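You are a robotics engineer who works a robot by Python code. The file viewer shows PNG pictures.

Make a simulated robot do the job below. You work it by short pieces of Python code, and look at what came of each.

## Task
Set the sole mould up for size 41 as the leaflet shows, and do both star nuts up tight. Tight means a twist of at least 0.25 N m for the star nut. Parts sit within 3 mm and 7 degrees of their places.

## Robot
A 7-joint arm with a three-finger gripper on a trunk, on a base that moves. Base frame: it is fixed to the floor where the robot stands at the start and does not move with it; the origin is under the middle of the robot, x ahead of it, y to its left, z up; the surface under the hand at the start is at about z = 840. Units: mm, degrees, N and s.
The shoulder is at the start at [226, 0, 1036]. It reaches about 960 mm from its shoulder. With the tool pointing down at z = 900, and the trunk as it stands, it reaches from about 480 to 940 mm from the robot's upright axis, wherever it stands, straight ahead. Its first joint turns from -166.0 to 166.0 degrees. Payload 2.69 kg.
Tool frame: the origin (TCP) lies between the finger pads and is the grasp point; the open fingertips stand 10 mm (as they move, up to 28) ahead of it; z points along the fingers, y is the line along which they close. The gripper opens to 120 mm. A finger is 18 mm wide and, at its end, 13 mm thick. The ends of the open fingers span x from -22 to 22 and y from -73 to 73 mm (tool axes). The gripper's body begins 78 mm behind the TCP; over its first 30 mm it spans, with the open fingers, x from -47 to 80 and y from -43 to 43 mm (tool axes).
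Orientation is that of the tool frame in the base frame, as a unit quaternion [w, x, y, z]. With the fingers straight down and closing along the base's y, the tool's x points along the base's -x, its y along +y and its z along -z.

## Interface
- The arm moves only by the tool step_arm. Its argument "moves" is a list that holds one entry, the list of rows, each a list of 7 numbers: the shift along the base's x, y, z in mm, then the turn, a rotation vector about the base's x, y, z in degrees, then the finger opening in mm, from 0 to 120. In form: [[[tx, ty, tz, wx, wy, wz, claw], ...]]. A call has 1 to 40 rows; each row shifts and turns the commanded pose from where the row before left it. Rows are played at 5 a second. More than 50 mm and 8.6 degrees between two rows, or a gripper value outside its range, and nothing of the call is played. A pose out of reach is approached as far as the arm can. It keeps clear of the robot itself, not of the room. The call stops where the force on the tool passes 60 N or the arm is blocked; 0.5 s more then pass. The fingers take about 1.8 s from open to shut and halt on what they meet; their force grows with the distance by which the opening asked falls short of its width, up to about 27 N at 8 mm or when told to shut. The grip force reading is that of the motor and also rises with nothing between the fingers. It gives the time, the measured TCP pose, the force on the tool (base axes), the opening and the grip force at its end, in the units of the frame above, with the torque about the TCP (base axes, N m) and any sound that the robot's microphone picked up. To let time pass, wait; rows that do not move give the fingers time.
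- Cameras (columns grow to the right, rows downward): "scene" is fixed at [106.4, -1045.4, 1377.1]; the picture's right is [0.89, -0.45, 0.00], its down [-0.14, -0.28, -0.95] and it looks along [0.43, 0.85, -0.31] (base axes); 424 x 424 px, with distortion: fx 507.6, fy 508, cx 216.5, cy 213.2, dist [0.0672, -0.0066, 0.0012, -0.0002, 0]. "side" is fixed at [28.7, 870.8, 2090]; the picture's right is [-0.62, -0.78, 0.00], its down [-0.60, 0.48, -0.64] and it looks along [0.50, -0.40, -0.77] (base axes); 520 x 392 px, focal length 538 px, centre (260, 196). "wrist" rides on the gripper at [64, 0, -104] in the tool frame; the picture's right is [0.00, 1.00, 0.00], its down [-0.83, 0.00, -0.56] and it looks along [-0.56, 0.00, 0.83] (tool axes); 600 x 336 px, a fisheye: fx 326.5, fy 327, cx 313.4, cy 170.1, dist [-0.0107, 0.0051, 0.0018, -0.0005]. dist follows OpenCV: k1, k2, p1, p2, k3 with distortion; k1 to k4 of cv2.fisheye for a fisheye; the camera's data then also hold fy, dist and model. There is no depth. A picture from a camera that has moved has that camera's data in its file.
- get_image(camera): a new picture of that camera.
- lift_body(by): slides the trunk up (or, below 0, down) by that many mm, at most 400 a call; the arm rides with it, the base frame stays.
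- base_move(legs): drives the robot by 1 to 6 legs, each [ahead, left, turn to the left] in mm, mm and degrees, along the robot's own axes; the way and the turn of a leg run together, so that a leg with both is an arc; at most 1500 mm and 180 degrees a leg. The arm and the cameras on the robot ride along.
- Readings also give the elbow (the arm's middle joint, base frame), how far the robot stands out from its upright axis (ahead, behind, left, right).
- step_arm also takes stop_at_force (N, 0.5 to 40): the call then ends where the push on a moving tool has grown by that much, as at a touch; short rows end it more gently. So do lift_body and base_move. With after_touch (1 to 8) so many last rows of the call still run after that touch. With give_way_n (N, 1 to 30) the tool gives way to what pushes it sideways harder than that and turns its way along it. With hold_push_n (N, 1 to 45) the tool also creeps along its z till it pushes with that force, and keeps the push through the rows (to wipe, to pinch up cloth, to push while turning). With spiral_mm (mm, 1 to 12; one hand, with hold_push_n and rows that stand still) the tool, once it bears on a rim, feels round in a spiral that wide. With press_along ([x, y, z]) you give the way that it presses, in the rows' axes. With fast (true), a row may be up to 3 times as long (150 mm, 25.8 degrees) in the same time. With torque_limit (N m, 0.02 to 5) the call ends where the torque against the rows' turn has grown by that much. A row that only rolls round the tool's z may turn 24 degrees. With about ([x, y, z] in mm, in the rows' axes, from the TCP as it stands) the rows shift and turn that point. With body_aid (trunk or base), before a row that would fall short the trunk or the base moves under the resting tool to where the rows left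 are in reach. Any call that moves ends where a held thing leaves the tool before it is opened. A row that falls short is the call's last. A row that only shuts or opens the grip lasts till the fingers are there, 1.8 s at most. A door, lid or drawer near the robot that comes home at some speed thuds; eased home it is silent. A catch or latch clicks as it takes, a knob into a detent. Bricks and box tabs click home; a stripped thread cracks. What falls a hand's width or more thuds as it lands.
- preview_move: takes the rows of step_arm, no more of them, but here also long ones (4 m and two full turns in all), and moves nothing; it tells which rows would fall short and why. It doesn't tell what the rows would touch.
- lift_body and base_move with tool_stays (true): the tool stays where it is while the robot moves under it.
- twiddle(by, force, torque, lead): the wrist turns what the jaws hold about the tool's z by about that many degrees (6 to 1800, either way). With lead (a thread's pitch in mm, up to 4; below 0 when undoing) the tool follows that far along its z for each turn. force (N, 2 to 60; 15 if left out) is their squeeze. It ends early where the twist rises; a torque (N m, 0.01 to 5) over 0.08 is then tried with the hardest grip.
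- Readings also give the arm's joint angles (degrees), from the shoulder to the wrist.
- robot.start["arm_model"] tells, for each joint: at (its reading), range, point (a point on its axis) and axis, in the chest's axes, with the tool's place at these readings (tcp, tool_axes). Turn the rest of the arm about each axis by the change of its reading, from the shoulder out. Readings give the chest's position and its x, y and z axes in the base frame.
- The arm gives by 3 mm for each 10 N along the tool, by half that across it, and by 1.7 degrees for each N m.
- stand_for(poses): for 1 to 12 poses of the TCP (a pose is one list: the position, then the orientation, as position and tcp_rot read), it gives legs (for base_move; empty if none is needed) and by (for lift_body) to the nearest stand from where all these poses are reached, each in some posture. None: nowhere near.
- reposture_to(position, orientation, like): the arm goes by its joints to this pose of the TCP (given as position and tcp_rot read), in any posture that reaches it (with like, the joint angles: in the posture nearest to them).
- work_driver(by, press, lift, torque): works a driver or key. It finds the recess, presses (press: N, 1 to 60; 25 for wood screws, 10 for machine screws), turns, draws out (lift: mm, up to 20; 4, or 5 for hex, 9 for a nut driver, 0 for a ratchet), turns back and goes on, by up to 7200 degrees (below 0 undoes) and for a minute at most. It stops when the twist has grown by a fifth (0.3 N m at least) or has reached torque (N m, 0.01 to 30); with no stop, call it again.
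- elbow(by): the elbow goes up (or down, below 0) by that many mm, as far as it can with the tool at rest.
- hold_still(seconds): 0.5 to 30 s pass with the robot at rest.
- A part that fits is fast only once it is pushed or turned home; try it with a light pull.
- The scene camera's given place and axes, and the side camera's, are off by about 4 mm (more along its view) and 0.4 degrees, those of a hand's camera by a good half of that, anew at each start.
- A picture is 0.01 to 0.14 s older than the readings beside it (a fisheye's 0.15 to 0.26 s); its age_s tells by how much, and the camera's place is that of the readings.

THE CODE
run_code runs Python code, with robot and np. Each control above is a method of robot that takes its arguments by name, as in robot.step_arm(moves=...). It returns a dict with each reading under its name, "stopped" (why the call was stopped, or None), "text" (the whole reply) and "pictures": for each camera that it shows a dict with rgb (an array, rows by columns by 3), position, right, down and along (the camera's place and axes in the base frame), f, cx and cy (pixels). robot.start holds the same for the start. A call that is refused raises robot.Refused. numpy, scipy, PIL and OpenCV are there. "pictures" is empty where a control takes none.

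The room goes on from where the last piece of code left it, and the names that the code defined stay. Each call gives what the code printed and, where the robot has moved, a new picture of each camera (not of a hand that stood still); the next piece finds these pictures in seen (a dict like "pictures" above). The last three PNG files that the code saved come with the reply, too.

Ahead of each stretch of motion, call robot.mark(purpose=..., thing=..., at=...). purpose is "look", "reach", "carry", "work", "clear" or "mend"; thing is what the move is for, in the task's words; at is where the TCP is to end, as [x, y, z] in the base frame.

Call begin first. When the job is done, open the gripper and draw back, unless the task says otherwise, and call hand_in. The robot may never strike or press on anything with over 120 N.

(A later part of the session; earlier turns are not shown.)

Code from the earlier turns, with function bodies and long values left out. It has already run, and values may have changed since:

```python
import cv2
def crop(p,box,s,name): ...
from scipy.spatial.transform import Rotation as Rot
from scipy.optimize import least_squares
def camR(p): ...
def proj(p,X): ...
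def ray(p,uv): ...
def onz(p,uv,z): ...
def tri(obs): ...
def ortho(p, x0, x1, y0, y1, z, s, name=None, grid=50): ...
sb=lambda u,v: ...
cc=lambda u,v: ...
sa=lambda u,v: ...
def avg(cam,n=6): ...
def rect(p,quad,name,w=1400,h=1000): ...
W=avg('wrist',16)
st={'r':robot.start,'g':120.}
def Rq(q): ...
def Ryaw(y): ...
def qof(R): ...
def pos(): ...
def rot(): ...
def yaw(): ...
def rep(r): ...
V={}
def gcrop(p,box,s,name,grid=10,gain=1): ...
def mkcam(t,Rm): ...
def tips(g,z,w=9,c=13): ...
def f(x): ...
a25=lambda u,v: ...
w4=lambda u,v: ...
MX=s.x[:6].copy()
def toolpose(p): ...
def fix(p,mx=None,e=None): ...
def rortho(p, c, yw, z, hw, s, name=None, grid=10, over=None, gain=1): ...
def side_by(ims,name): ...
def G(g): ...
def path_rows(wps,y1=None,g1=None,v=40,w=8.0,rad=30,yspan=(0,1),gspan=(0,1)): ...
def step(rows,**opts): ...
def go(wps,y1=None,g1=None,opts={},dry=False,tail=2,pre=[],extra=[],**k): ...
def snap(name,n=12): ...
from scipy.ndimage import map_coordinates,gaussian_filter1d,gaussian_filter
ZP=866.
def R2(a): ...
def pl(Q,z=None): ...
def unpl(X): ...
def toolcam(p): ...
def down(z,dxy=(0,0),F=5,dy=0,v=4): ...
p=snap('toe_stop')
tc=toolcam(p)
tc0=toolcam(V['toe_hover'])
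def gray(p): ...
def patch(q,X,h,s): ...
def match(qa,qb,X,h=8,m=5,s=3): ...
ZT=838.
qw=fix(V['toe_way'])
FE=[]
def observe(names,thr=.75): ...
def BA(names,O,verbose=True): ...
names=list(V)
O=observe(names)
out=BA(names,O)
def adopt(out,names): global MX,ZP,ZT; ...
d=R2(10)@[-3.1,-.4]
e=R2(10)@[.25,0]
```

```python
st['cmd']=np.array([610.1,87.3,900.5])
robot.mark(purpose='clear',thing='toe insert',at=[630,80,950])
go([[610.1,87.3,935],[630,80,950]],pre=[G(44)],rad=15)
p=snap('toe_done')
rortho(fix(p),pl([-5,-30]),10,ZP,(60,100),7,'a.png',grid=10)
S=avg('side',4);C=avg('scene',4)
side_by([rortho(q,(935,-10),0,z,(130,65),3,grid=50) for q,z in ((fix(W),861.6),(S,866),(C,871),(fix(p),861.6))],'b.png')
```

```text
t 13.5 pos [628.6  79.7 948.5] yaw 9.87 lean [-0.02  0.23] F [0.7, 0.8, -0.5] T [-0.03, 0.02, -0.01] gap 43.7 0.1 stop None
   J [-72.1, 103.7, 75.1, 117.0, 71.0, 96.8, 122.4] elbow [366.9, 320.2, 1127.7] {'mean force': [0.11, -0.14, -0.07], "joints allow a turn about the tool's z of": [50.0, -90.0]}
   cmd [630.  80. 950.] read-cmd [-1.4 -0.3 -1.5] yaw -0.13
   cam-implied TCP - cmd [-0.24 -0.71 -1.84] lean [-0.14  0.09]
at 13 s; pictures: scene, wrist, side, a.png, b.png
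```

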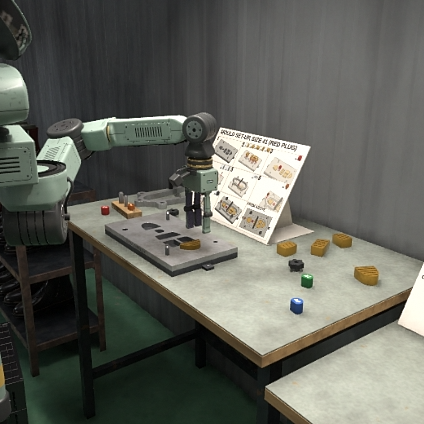

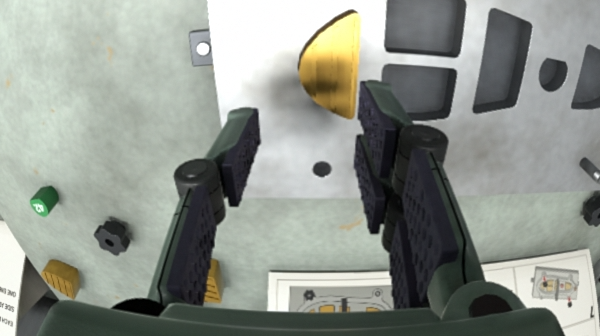

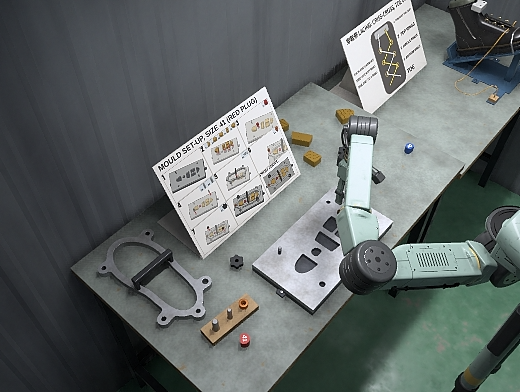

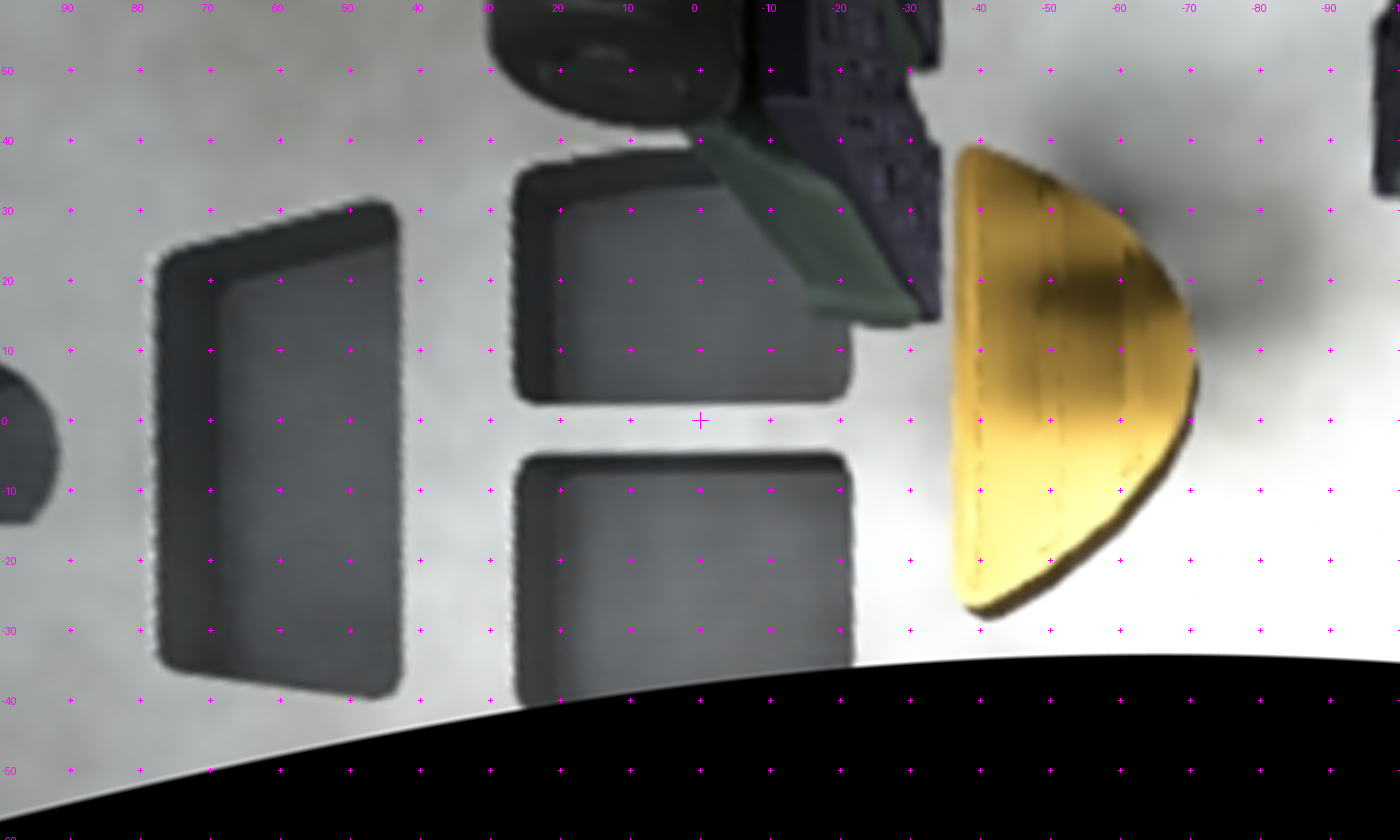

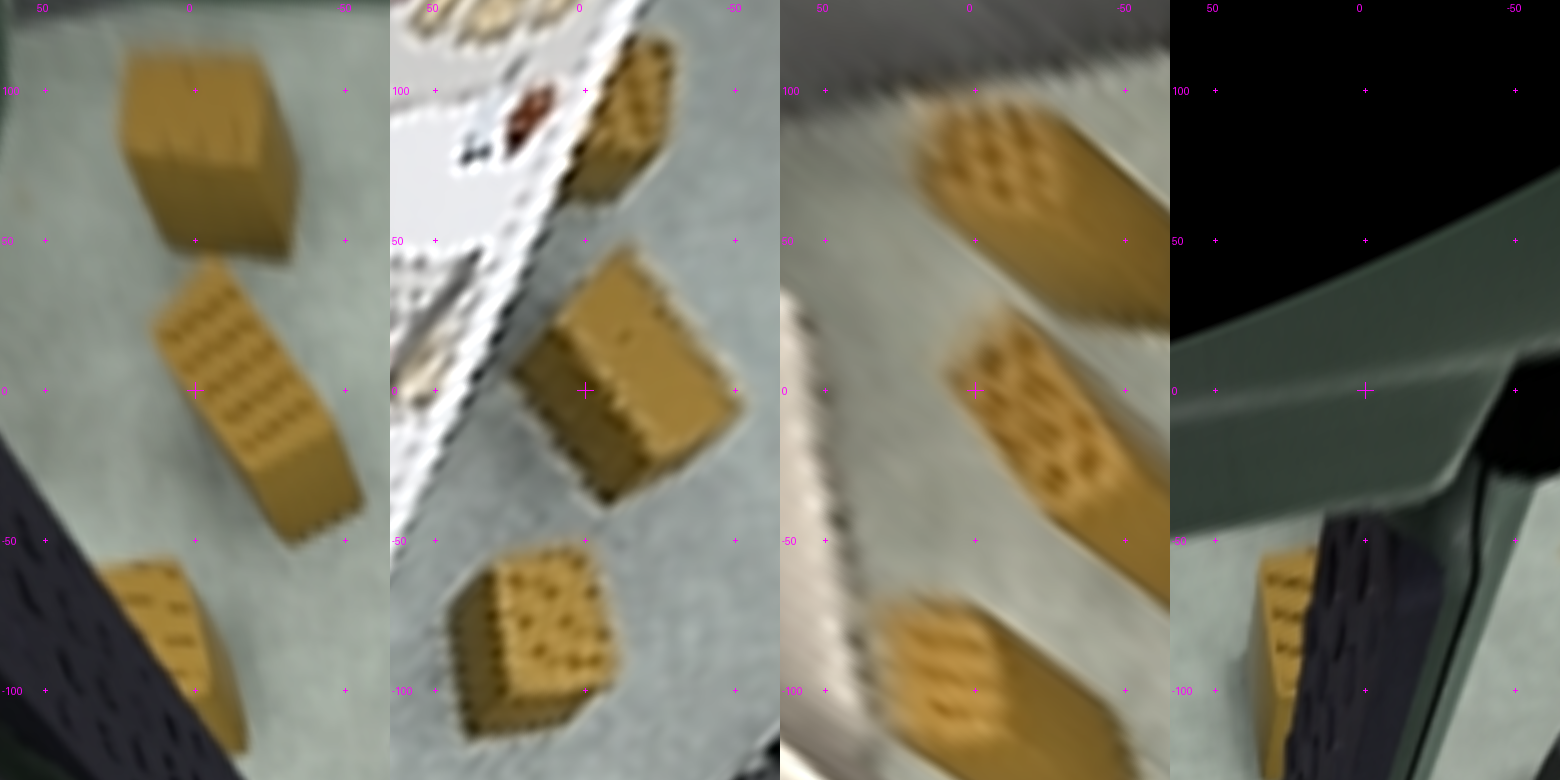

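```python
robot.mark(purpose='reach',thing='forefoot insert',at=[858,1,883])
go([[857,1,955],[857,1,922]],95,66,yspan=(0,.88),rad=25)
p=snap('f1_pre')
side_by([rortho(fix(p),(857,1),95,861.6,(30,32),12,grid=5,gain=1.2),rortho(fix(V['toe_hover']),pl([-29,-26.5]),10,ZP,(30,32),12,grid=5)],'a.png')
```

```text
t 16.7 pos [856.6   0.2 917.7] yaw 94.78 lean [-0.08  0.08] F [0.0, 0.2, 0.8] T [0.02, -0.01, 0.0] gap 65.3 0.1 stop None
   J [-33.5, 106.2, 95.6, 65.9, 72.9, 91.8, 53.4] elbow [532.0, 160.9, 1132.9] {'mean force': [0.1, -0.37, -0.62], "joints allow a turn about the tool's z of": [120.0, -230.0]}
   cmd [857.   1. 922.] read-cmd [-0.4 -0.8 -4.3] yaw -0.22
   cam-implied TCP - cmd [ 0.1  -0.79 -2.  ] lean [-0.05 -0.01]
at 17 s; pictures: scene, wrist, side, a.png
```

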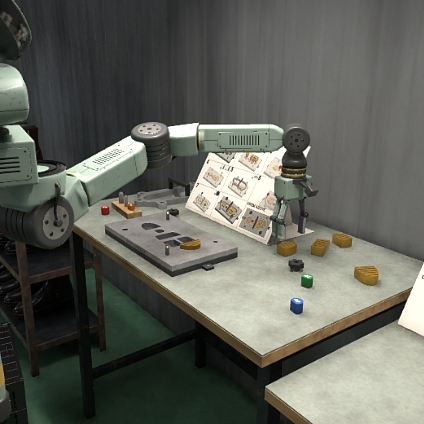

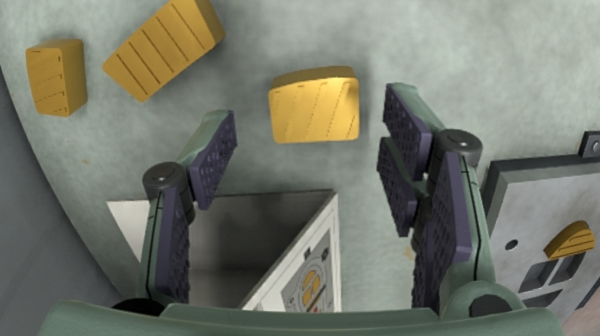

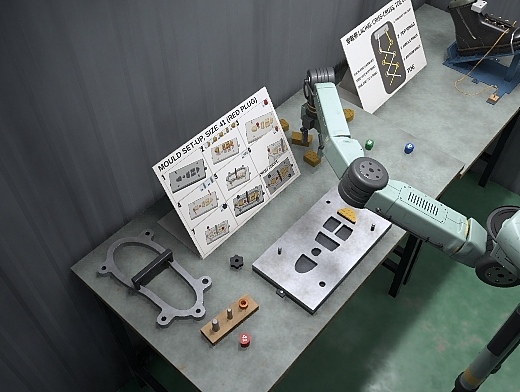

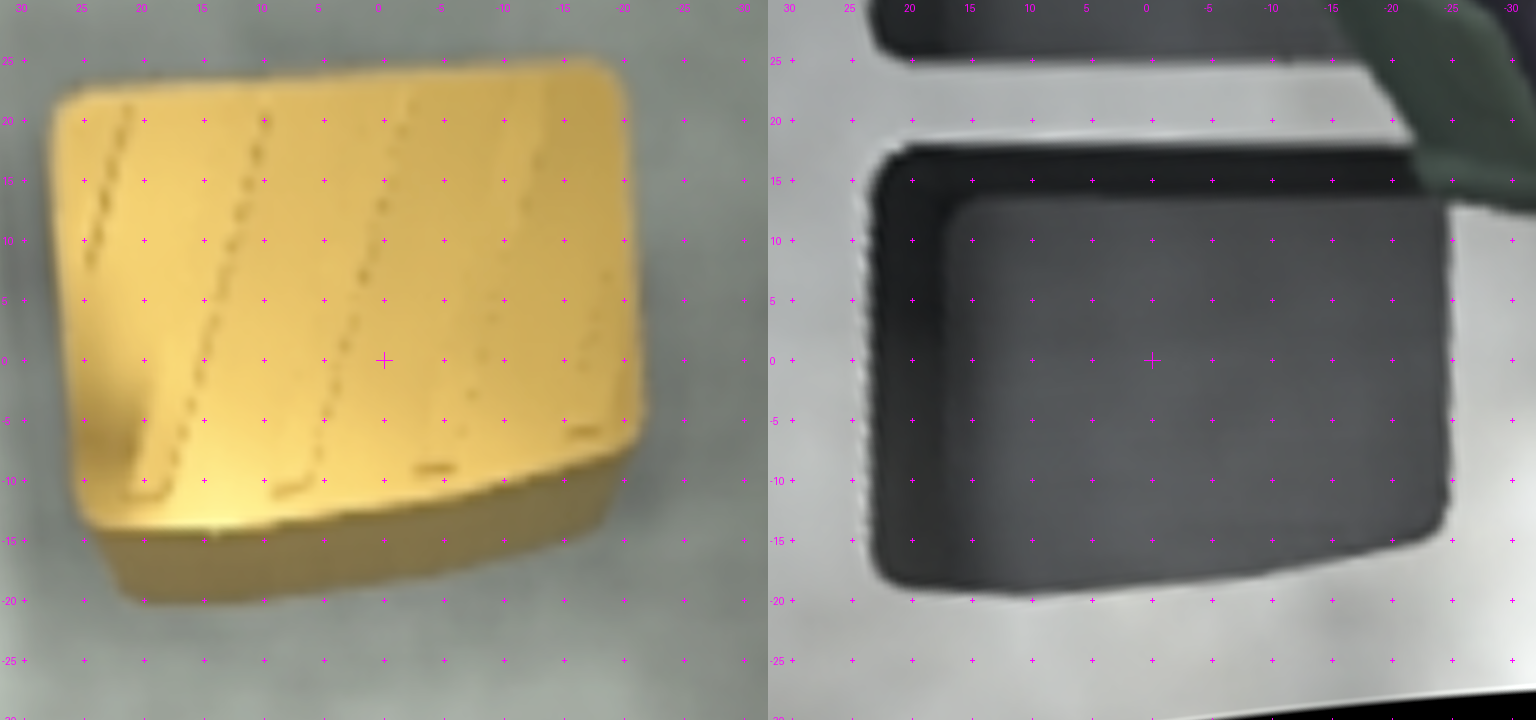

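```python
from scipy.spatial import cKDTree
def resample(Q,ds=1.,closed=True):
    Q=np.asarray(Q,float)
    if closed: Q=np.vstack([Q,Q[:1]])
    s=np.r_[0,np.cumsum(np.linalg.norm(np.diff(Q,axis=0),axis=1))]; t=np.linspace(0,s[-1],int(s[-1]/ds),endpoint=not closed)
    return np.stack([np.interp(t,s,Q[:,k]) for k in range(2)],1)
def normals(Q):
    T=gaussian_filter1d(Q,1.2,axis=0,order=1,mode='wrap'); N=np.stack([T[:,1],-T[:,0]],1); N/=np.linalg.norm(N,axis=1)[:,None]
    return N*np.sign(((Q-Q.mean(0))*N).sum())
def edge(q,Q,N,z,rng=2.,pol=0,sig=.35):
    t=np.arange(-rng-1,rng+1.001,.1); X=Q[:,None,:]+t[None,:,None]*N[:,None,:]
    uv=proj(q,np.concatenate([X,np.zeros(X.shape[:2]+(1,))+np.reshape(z,(-1,1,1))],-1))
    I=np.stack([map_coordinates(q['rgb'][...,c].astype(float),[uv[...,1],uv[...,0]],order=3,mode='nearest') for c in range(3)],-1)
    D=gaussian_filter1d(I,sig/.1,axis=1,order=1)/.1
    g=np.linalg.norm(D,axis=2)/1.732 if pol==0 else pol*D.mean(2) if np.isscalar(pol) else D@np.array(pol)
    k=g[:,10:-10].argmax(1)+10; i=np.arange(len(Q)); a,b,c=g[i,k-1],g[i,k],g[i,k+1]
    off=t[k]+.1*np.clip(.5*(a-c)/np.minimum(a-2*b+c,-1e-9),-1,1)
    H,Wd=q['rgb'].shape[:2]
    ok=(uv.min((1,2))>1)&(uv[...,0].max(1)<Wd-2)&(uv[...,1].max(1)<H-2)&(k>10)&(k<len(t)-11)
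    return off,b*ok
def trace(q,Q,z,pol=0,rngs=(2.5,1.5,.8,.6)):
    Q=gaussian_filter1d(resample(Q),1.5,axis=0,mode='wrap')
    from scipy.ndimage import median_filter
    for r in rngs:
        N=normals(Q); off,w=edge(q,Q,N,z,r,pol); off=median_filter(off,5,mode='wrap')
        Q=resample(Q+gaussian_filter1d(off,.8,mode='wrap')[:,None]*N)
    return Q
def sdist(M,Q):
    Md=resample(M,.2); Nd=normals(M)[cKDTree(M).query(Md)[1]]; i=cKDTree(Md).query(Q)[1]; return ((Q-Md[i])*Nd[i]).sum(1)
def icp(Q,M,a0,scale=False):
    cq,cm=Q.mean(0),M.mean(0)
    Tf=lambda x:(Q-cq)@R2(x[2]).T+cm+x[:2]
    s=least_squares(lambda x:sdist(M,Tf(x))-x[3],[0,0,a0,0],diff_step=None,loss='soft_l1',f_scale=.3)
    return s.x,np.sqrt((s.fun**2).mean()),Tf(s.x)
loc=lambda c,y,Q:np.asarray(Q,float)@R2(y).T+np.array(c[:2])
qw=fix(V['toe_way']);qh=fix(V['toe_stop'])
PK={}
PK['A']=trace(qw,pl([(-2.5,-2),(-2.5,-50),(34,-50),(34,-25),(31,-2)])[:,:2],ZP,1)
PK['B']=trace(qw,pl([(-10,-2),(-10,-50),(-43,-50),(-47,-25),(-47.5,-2)])[:,:2],ZP,1)
PK['M']=trace(qh,pl([(27,14),(18,48),(-40.5,48),(-46,14)])[:,:2],ZP,1)
PK['P']=trace(qh,pl([(max(-20,-9.5+13.5*np.cos(a)),76+13.5*np.sin(a)) for a in np.linspace(0,6.2,30)])[:,:2],ZP,1)
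q=fix(p)
F1=trace(q,loc((857,1),95,[(22.5,28),(25.5,-20),(-7.5,-21.7),(-12.5,0),(-14,25.5)]),862)
for k,a in (('B',-82),('A',98)):
    x,r,Q=icp(F1,PK[k],a); print(k,x,r,sdist(PK[k],Q).max(),sdist(PK[k],Q).min())
for k in PK: U=unpl(PK[k]); print(k,U.min(0),U.max(0),U.max(0)-U.min(0))
rortho(qw,pl([-5,20]),10,ZP,(50,80),9,'a.png',over=[(Q,(255,0,0)) for Q in PK.values()])
side_by([rortho(q,(857,1),95,862,(30,32),12,over=[(F1,(255,0,0))]),rortho(q,(1030,-10),-3,862,(30,32),12)],'b.png')
rortho(q,(945,-28),37,862,(45,32),10,'c.png')
```

```text
B [  0.     0.02 -88.37  -0.19] 0.11935322233959313 0.09760572564168807 -0.4366617250228738
A [-0.05 -0.06 91.13 -0.25] 0.22193836256196092 0.08579076986373635 -0.9415839041828467
A [ -4.54 -51.07] [32.94 -2.69] [37.48 48.38]
B [-48.66 -51.3 ] [-11.11  -2.87] [37.55 48.43]
M [-45.97  12.78] [25.01 48.17] [70.98 35.38]
P [-21.1   61.74] [ 2.95 89.4 ] [24.05 27.67]
at 17 s; pictures: a.png, b.png, c.png
```

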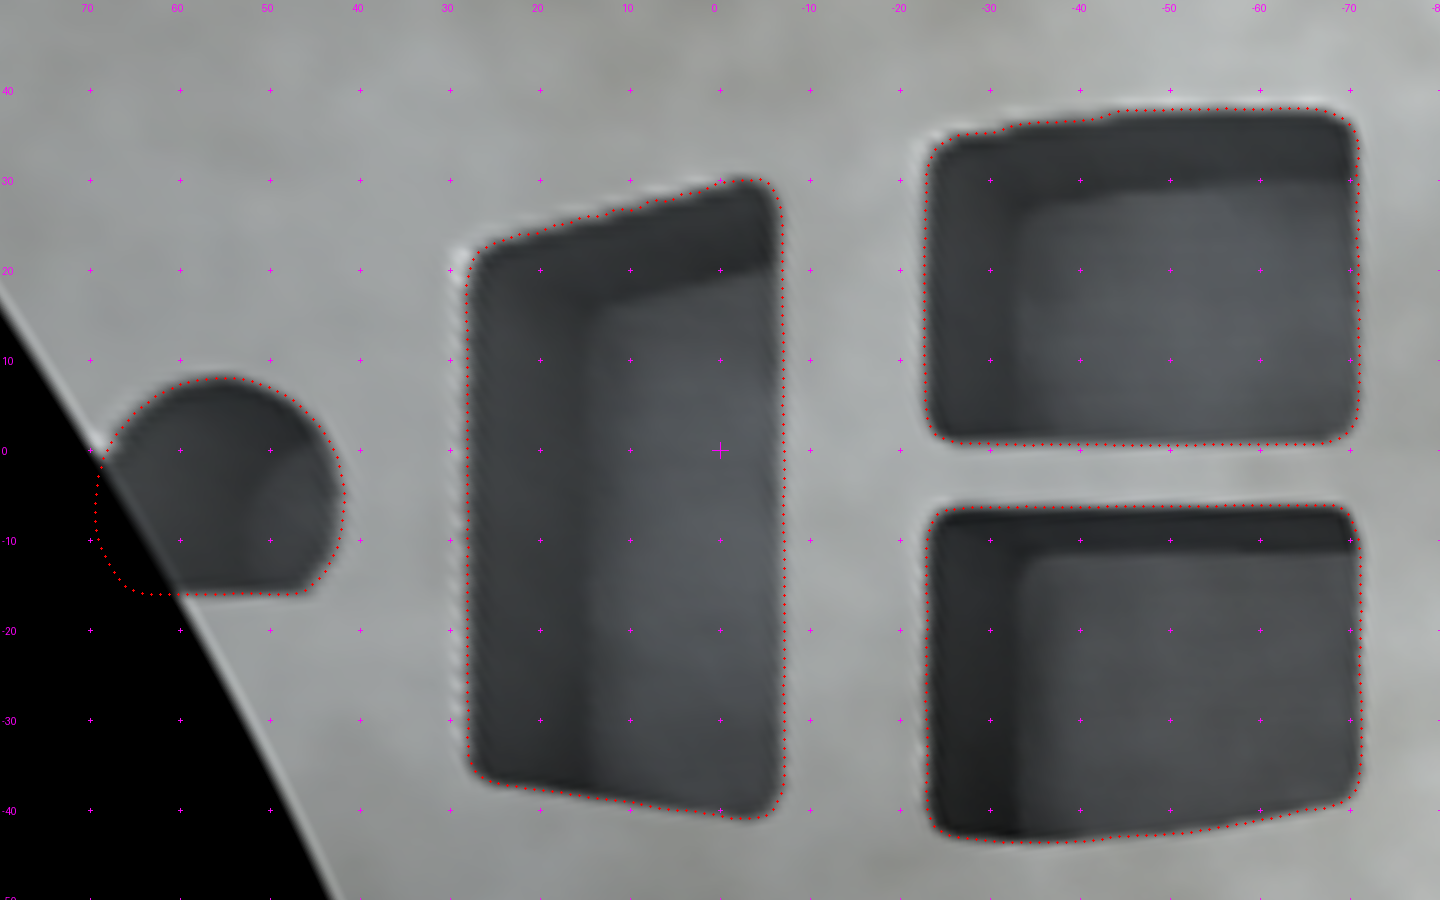

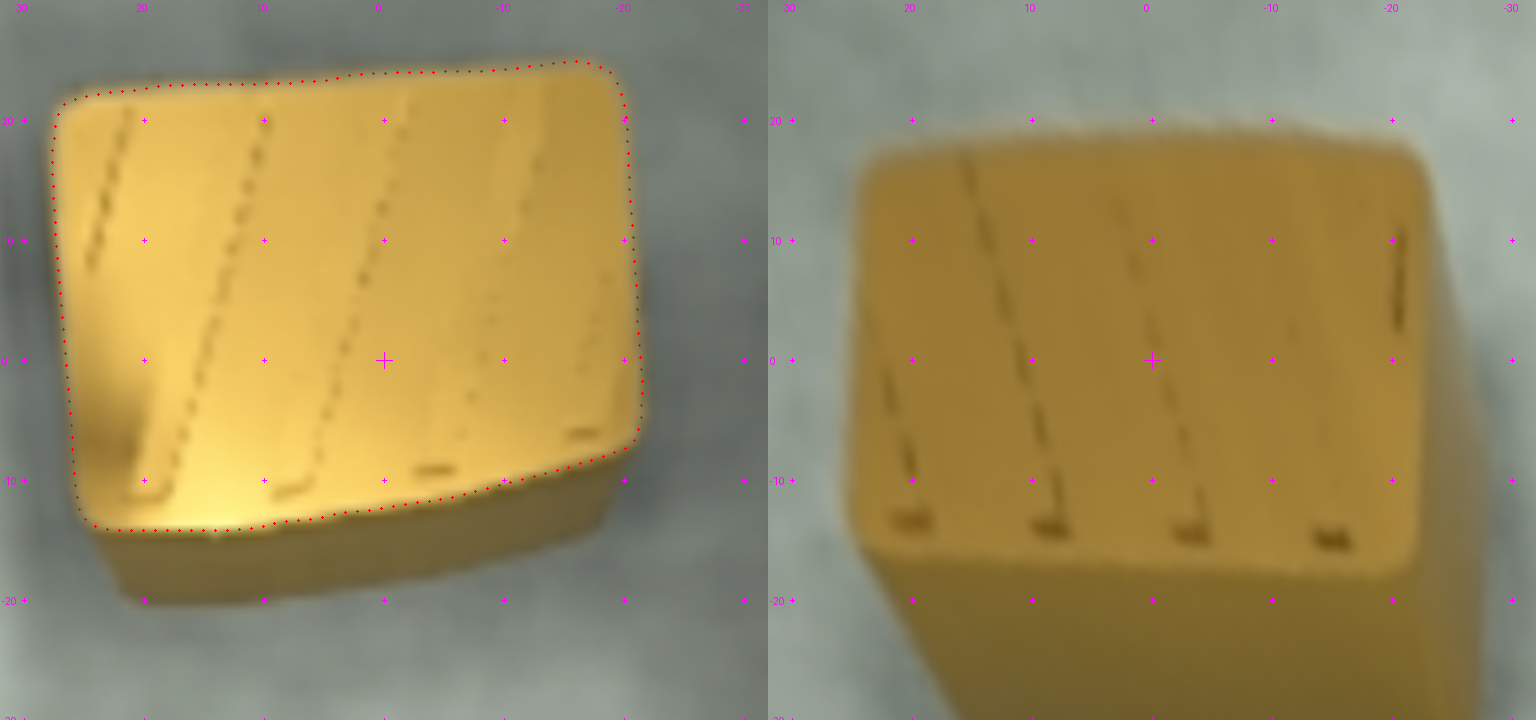

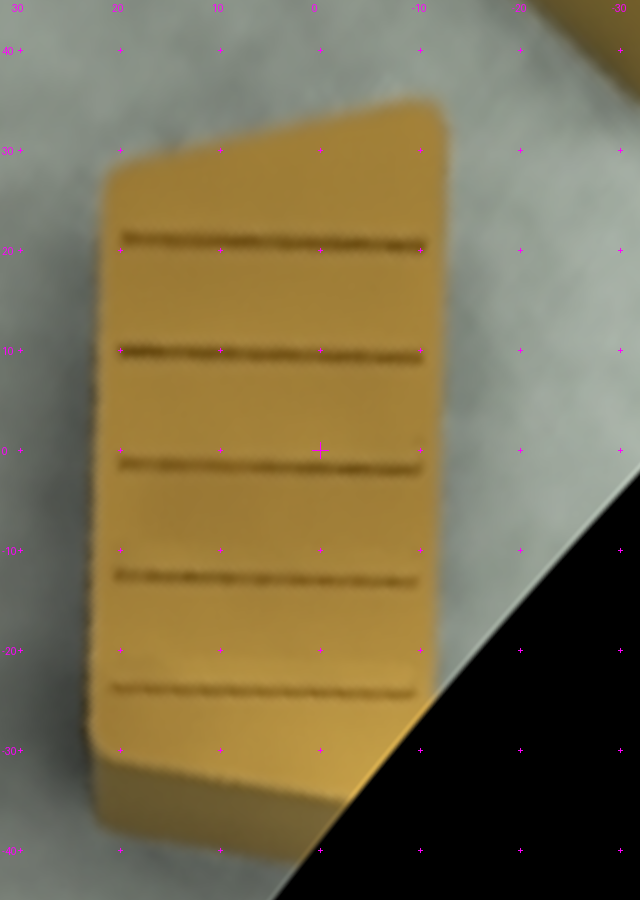

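```python
F2=trace(q,loc((1030,-10),-3,[(17,24.5),(19,0),(17.5,-23),(-18,-22),(-16,25.5)]),862,rngs=(1.5,.8,.6))
for k,a in (('B',195),('A',15)):
    x,r,Q=icp(F2,PK[k],a); print(k,x,r)
st['cmd']+=[0,-.7,-2.1]
go([[853.5,6,900],[853.5,6,880.7]],98.3,58,v=20,tail=0,extra=[G(35)],yspan=(0,.6))
assert 45<st['r']['finger_gap']<50
robot.mark(purpose='carry',thing='forefoot insert',at=[575,138,897])
T=pl([-29.9,-27.1])
go([[853.5,6,945],[T[0],T[1],945],[T[0],T[1],921]],10,yspan=(.1,.92),rad=25)
p=snap('f1_hover'); tc=toolcam(p)
side_by([rortho(tc,(0,0),0,-19,(30,32),12,grid=5,gain=1.3),rortho(tc,(0,0),0,-43,(30,32),12,grid=5,gain=1.3)],'a.png')
```

```text
B [  0.16   0.24 196.28  -0.2 ] 0.52295043436569
A [-0.21 -0.33 15.64 -0.29] 0.5155455753794471
t 18.7 pos [855.    6.  879.4] yaw 98.03 lean [-0.17  0.15] F [-0.6, 0.2, 0.4] T [-0.01, -0.02, -0.02] gap 46.7 26.8 stop None
   J [-35.1, 103.7, 97.4, 69.0, 74.5, 88.3, 49.2] elbow [536.0, 173.5, 1117.8] {"joints allow a turn about the tool's z of": [120.0, -230.0]}
   cmd [853.5   6.  880.7] read-cmd [ 1.5  0.  -1.3] yaw -0.27
t 22.4 pos [576.4 138.3 920.4] yaw 9.98 lean [-0.24  0.09] F [0.0, -0.7, -3.4] T [-0.01, 0.02, 0.02] gap 46.7 26.5 stop None
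   J [-85.4, 99.9, 75.2, 124.6, 73.2, 96.6, 128.6] elbow [286.0, 349.4, 1105.7] {'mean force': [-0.29, -0.35, -3.74], "joints allow a turn about the tool's z of": [40.0, -90.0]}
   cmd [575.26 138.12 921.  ] read-cmd [ 1.14  0.18 -0.6 ] yaw -0.02
   cam-implied TCP - cmd [ 1.27 -0.66 -0.05] lean [-0.31 -0.04]
at 22 s; pictures: scene, wrist, side, a.png
```

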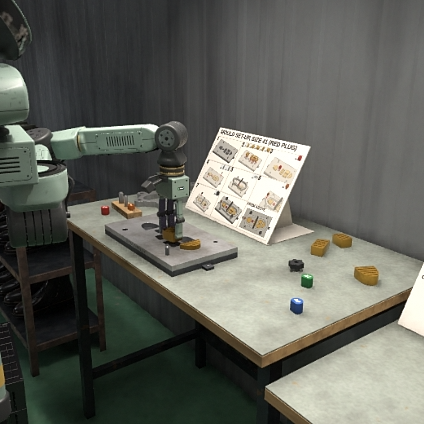

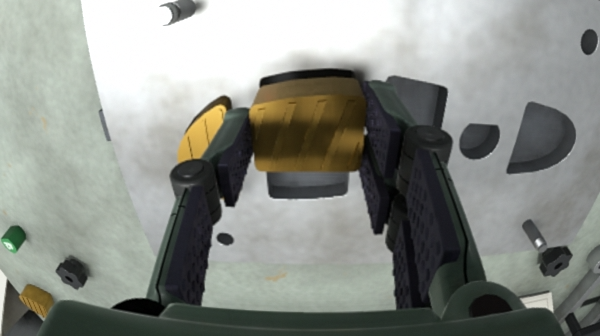

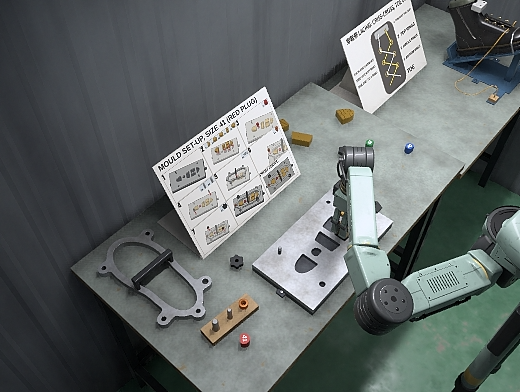

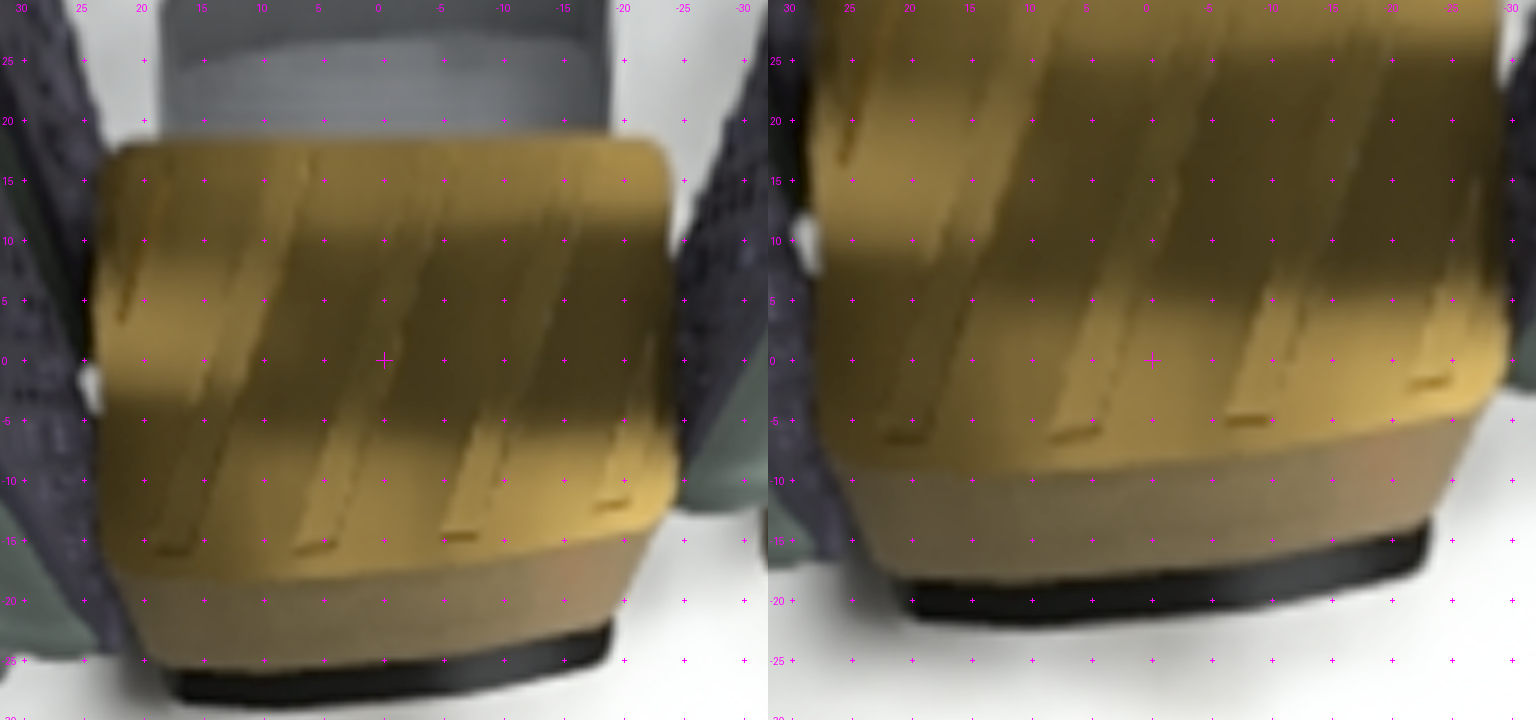

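```python
def circ(c,r,ds=1.):
    a=np.linspace(0,2*np.pi,int(2*np.pi*r/ds),endpoint=False); return np.array(c[:2])+r*np.stack([np.cos(a),np.sin(a)],1)
def samp(q,Q,z):
    uv=proj(q,np.c_[Q,np.zeros(len(Q))+z]); return np.stack([map_coordinates(q['rgb'][...,c].astype(float),[uv[:,1],uv[:,0]],order=1,mode='nearest') for c in range(3)],-1)
def localize(p,keys,sig=.6):
    Q=np.vstack([PK[k] for k in keys]); N=np.vstack([normals(PK[k]) for k in keys]); e=np.zeros(6)
    for rng in (3,1.5,1.):
        q=fix(p,None,e); off,w=edge(q,Q,N,ZP,rng,1); E=Q+off[:,None]*N
        o=samp(q,E+2*N,ZP); i=samp(q,E-1.3*N,ZP)
        ok=(w>15)&(o.min(1)>95)&(np.ptp(o,axis=1)<22)&(np.ptp(i,axis=1)<14)&(i.mean(1)<.7*o.mean(1))
        uv=proj(q,np.c_[E[ok],np.full(ok.sum(),ZP)])
        def F(e):
            q=fix(p,None,e); d=((onz(q,uv,ZP)[:,:2]-Q[ok])*N[ok]).sum(1)
            d=np.sign(d)*.3*np.sqrt(np.log1p((d/.3)**2))
            return np.r_[d/sig,e[:3]/.7,e[3:]/.15,(q['T']-p['tcp'])/.7,(Rot.from_matrix(q['Rt'])*p['R'].inv()).as_rotvec(degrees=True)/.18]
        s=least_squares(F,e); e=s.x
    p['e']=e; q=fix(p); p['used']=E[ok]
    M=q['Rt']@np.diag([-1.,1,-1]); q['yaw']=np.degrees(np.arctan2(M[1,0],M[0,0])); q['M']=M
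    print('localize n',ok.sum(),'rms %.2f'%(np.sqrt((s.fun[:-12]**2).mean())*sig),'e',e,'T',q['T'],'T-cmd',q['T']-p['cmd'],'yaw %.2f'%q['yaw'],'lean',np.degrees(q['Rt'][:2,2]))
    return q
PK['HR']=trace(qh,circ(pl([69,-86]),6.3),ZP,1)
q=localize(p,['A','B','M','P','HR'])
PK['H']=trace(q,pl([(14,104),(12,125),(5,147),(-11,159),(-27,149),(-36,127),(-40,104)])[:,:2],ZP,1,rngs=(4,2.5,1.5,.8,.6))
PK['HL']=trace(q,circ(onz(q,(589,41),ZP),7.5),ZP,1)
for k in PK: U=unpl(PK[k]); print(k,(U.min(0)+U.max(0))/2,U.max(0)-U.min(0))
rortho(q,pl([-10,30]),10,ZP,(110,150),5,'a.png',over=[(Q,(255,0,0)) for Q in PK.values()]+[(p['used'],(0,255,0))],grid=50)
def ghost(q,key,shrink,hs,name,hw=(32,32),s=12,shift=(0,0),gain=1.3):
    # the pocket's outline, shrunk, as it would lie at the held part's top and bottom
    Q=PK[key]-shrink*normals(PK[key])-R2(10)@np.array(shift); c=PK[key].mean(0)
    side_by([rortho(q,c,q['yaw'],q['T'][2]+h,hw,s,grid=5,gain=gain,over=[(Q,(255,0,0))]) for h in hs],name)
ghost(q,'B',.4,(-19,-43),'b.png')
```

```text
localize n 315 rms 0.15 e [-0.23  1.58 -0.5   0.17 -0.   -0.13] T [576.3  139.04 920.45] T-cmd [ 1.04  0.93 -0.55] yaw 9.91 lean [-0.31  0.13]
A [ 14.2  -26.88] [37.48 48.38]
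B [-29.89 -27.09] [37.55 48.43]
M [-10.48  30.48] [70.98 35.38]
P [-9.07 75.57] [24.05 27.67]
HR [ 69.45 -85.39] [12.35 12.47]
H [-12.37 131.06] [52.13 56.19]
HL [-83.21 144.38] [16.69 16.29]
at 22 s; pictures: a.png, b.png
```

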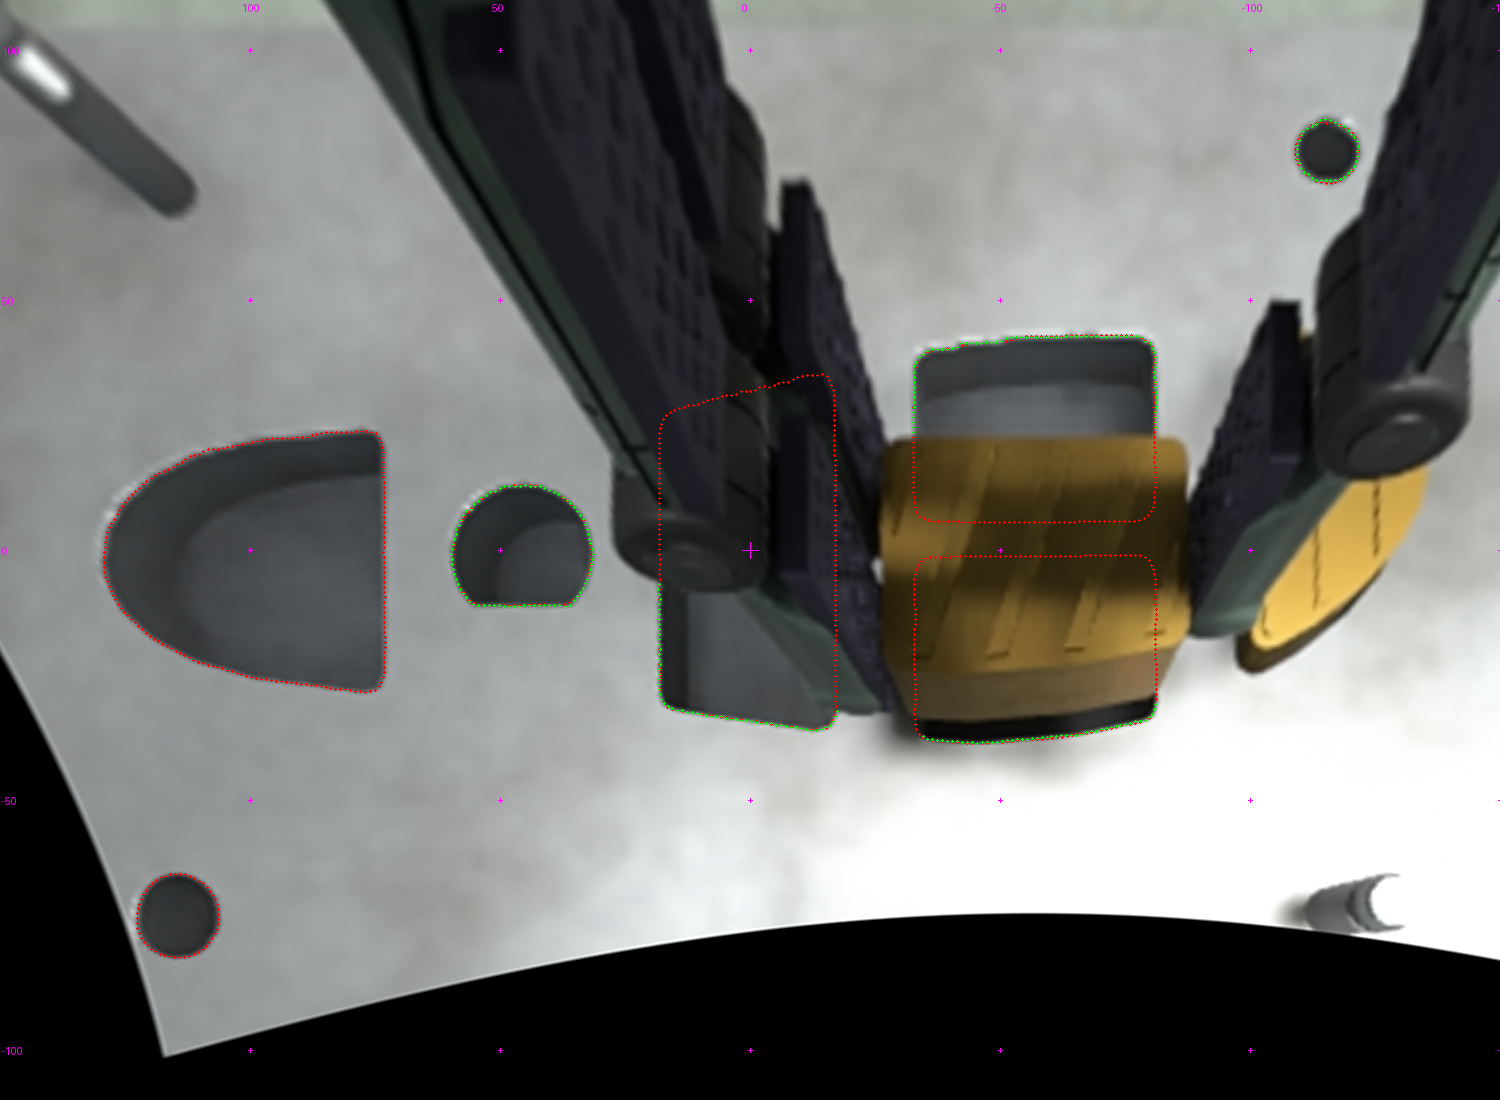

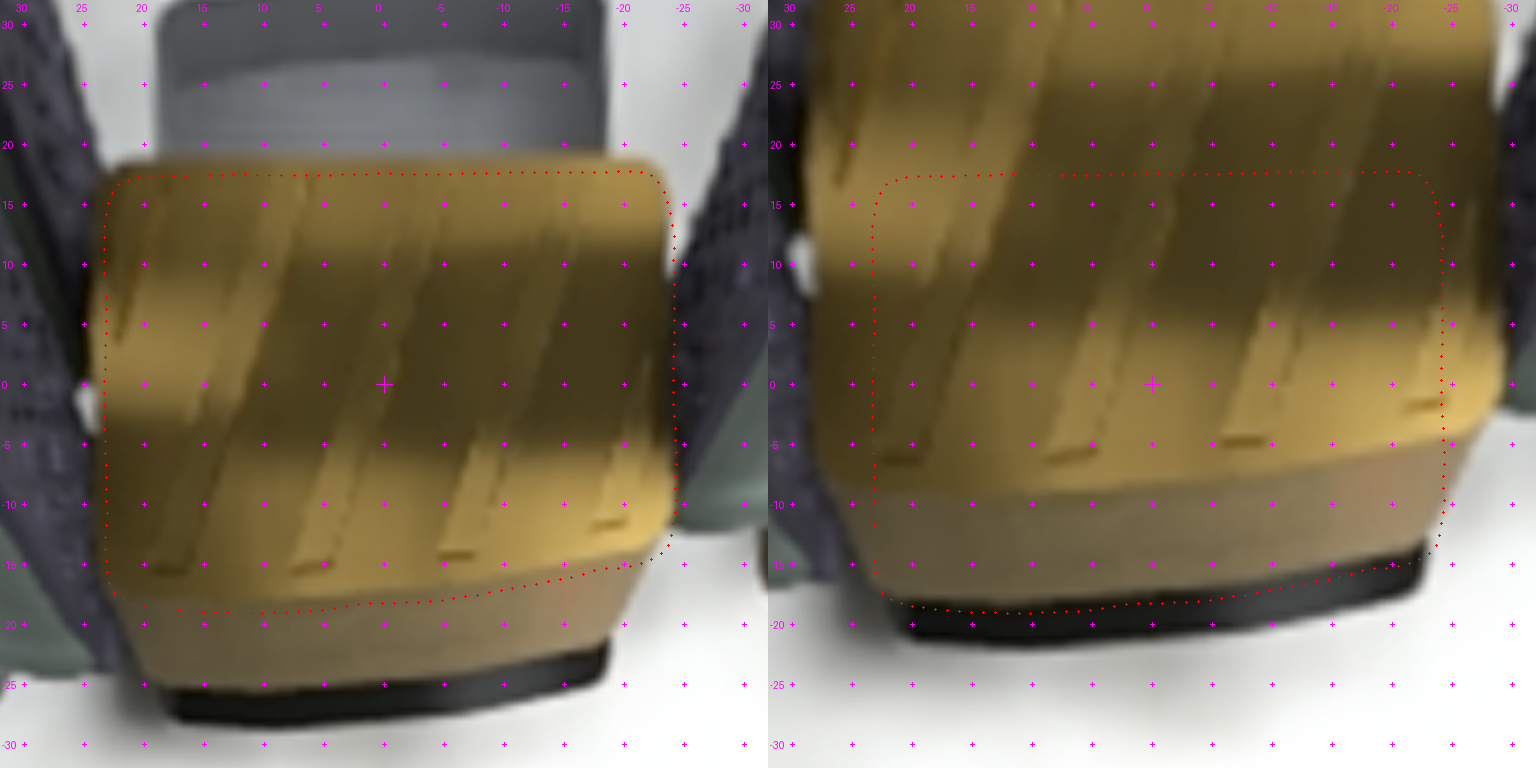

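```python
def down(z,dxy=(0,0),F=5,dy=0,v=4):
    dz=z-st['cmd'][2]; n=max(1,int(np.ceil(abs(dz)/v)))
    rows=[[0,0,dz/n,0,0,0,st['g']] for i in range(n)]; rows[0][0],rows[0][1],rows[0][5]=dxy[0],dxy[1],dy
    r=step(rows,stop_at_force=F)
    if r['stopped']: st['cmd'][:2]=st['plan'][:2]
    return r
down(891,R2(10)@[-.85,-.5],F=7)
```

```text
t 24.0 pos [576.  137.1 908.4] yaw 10.10 lean [-0.12  0.1 ] F [0.9, 0.7, -2.9] T [-0.03, 0.0, 0.06] gap 46.7 26.9 stop stopped in row 5: the force on the tool changed by as much as was asked; the commanded pose now lies on the row's line, as far along as the tool got
   J [-85.5, 99.1, 76.5, 125.5, 74.6, 95.7, 128.2] elbow [285.9, 349.3, 1101.6] {"joints allow a turn about the tool's z of": [40.0, -110.0], 'stopped in row 5': "the force on the tool changed by as much as was asked; the commanded pose now lies on the row's line, as far along as the tool got"}
   planned end [574.51 137.48 891.  ]
at 24 s; pictures: scene, wrist, side
```

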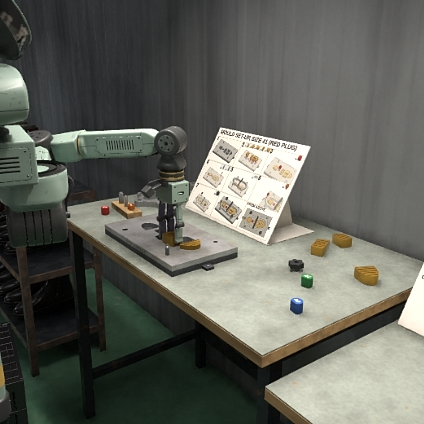

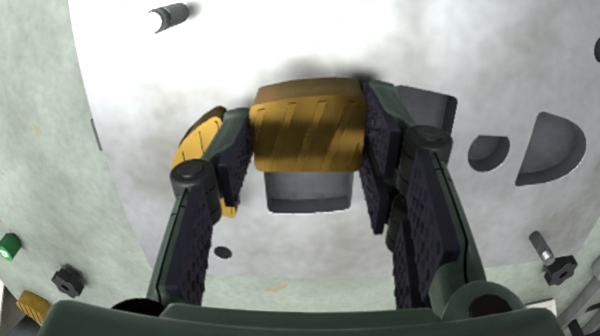

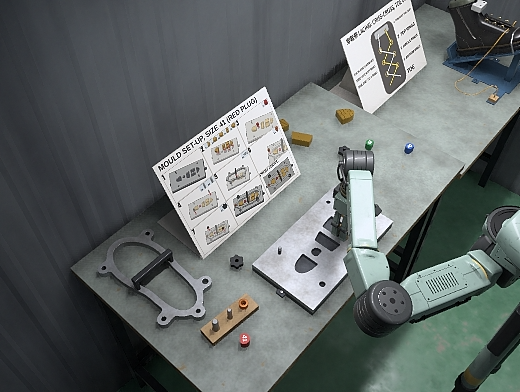

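```python
p=snap('f1_stop'); q=localize(p,['A','M','P','HR','H'])
ghost(q,'B',.4,(-18,-42),'b.png')
side_by([rortho(toolcam(V[k]),(0,0),0,-18,(32,32),12,grid=5,gain=1.3) for k in ('f1_hover','f1_stop')],'a.png')
```

```text
cam-implied TCP - cmd [ 0.82 -0.68  1.6 ] lean [-0.15 -0.16]
localize n 462 rms 0.14 e [ 0.14  1.31 -1.8   0.31  0.12 -0.05] T [575.47 138.12 908.2 ] T-cmd [ 0.96  0.64 -0.2 ] yaw 9.95 lean [-0.27  0.15]
at 24 s; pictures: b.png, a.png
```

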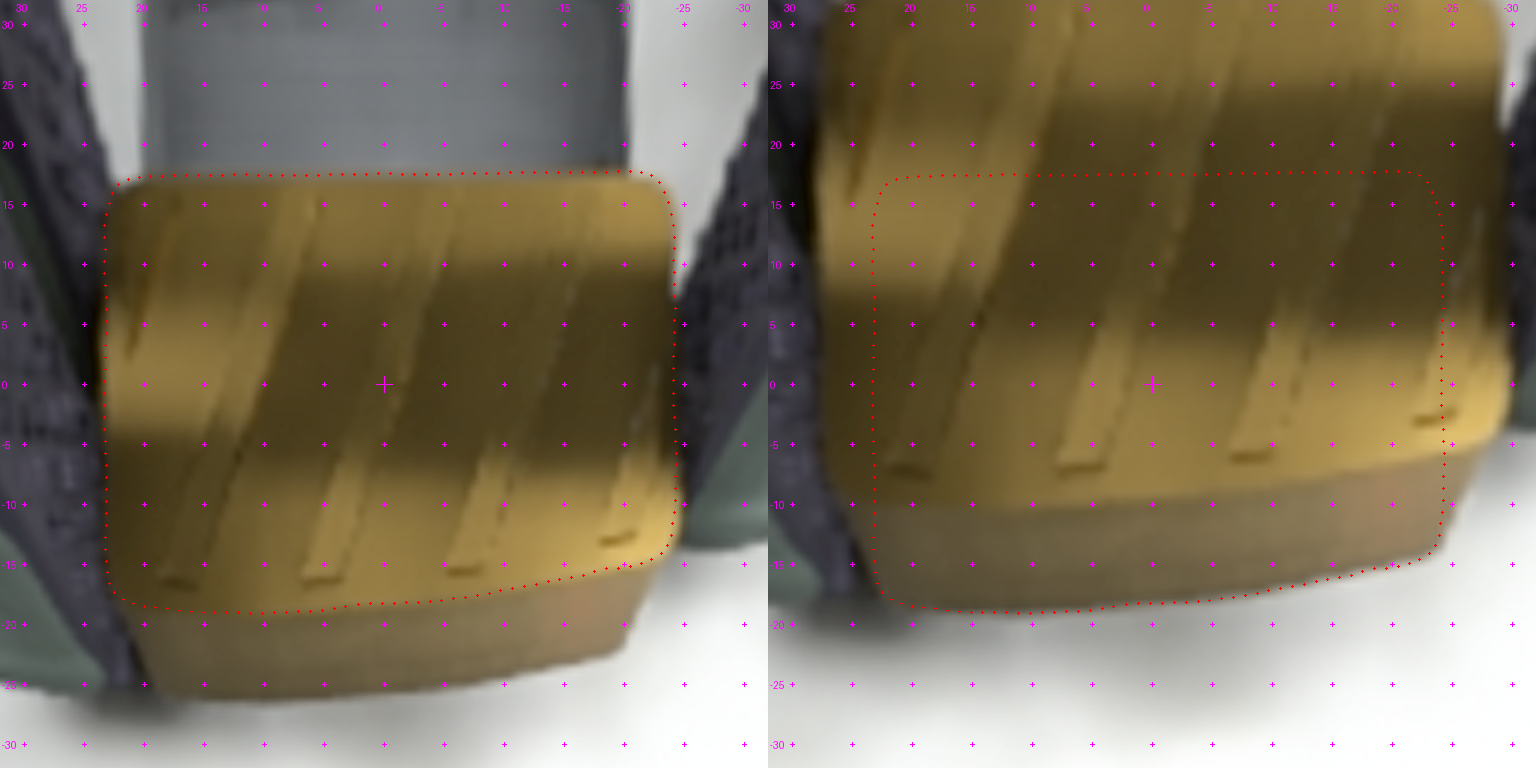

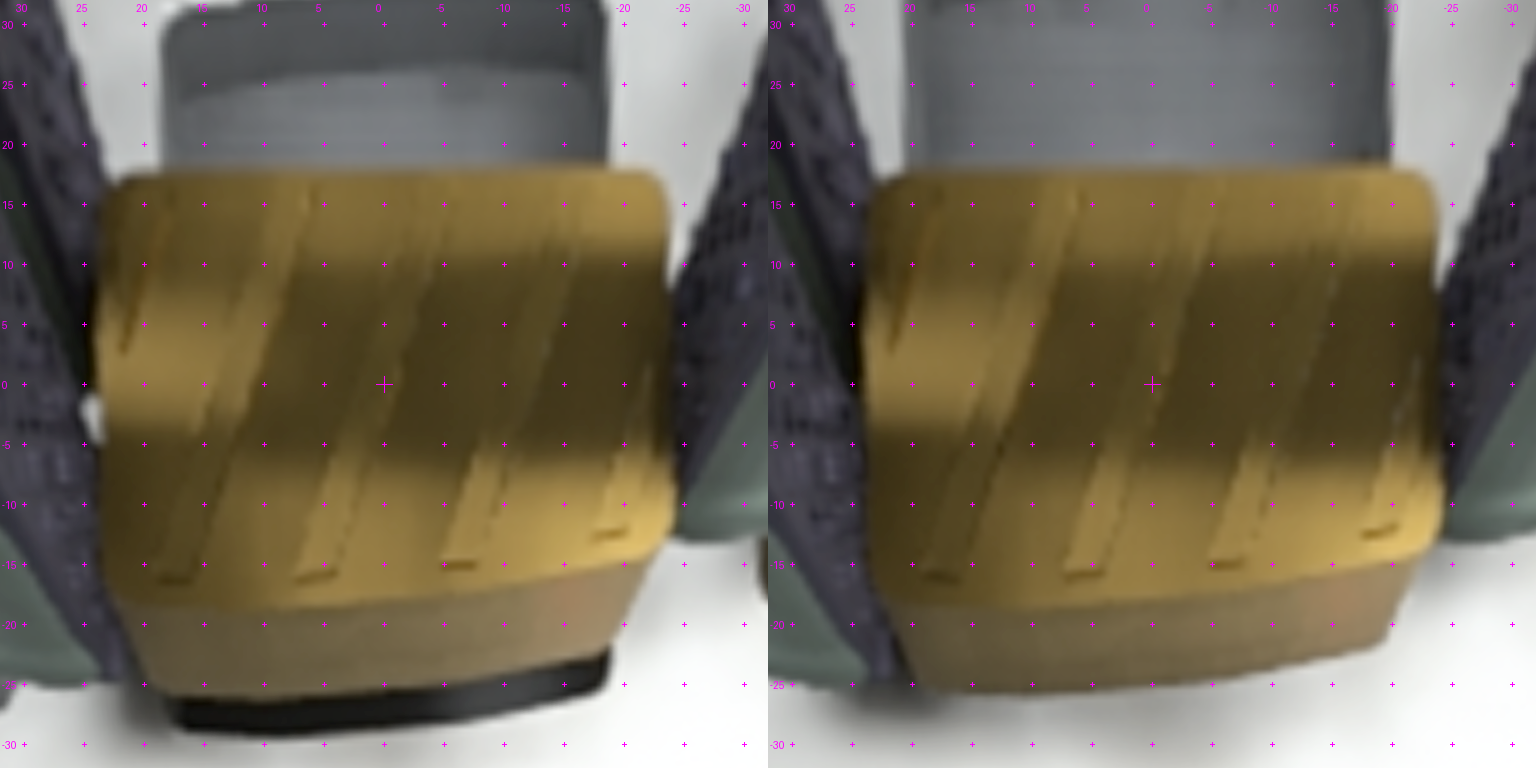

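```python
down(890,(0.1,0),F=14,v=3)
```

```text
t 26.1 pos [576.6 137.5 899.5] yaw 9.98 lean [0.23 0.02] F [3.8, 0.4, -2.3] T [0.06, -0.11, -0.03] gap 46.7 26.8 stop stopped in row 7: the force on the tool changed by as much as was asked; the commanded pose now lies on the row's line, as far along as the tool got
   J [-85.8, 98.2, 77.7, 126.3, 76.3, 94.7, 128.1] elbow [284.2, 355.8, 1093.0] {"joints allow a turn about the tool's z of": [40.0, -120.0], 'stopped in row 7': "the force on the tool changed by as much as was asked; the commanded pose now lies on the row's line, as far along as the tool got"}
   planned end [574.61 137.48 890.  ]
at 26 s; pictures: scene, wrist, side
```

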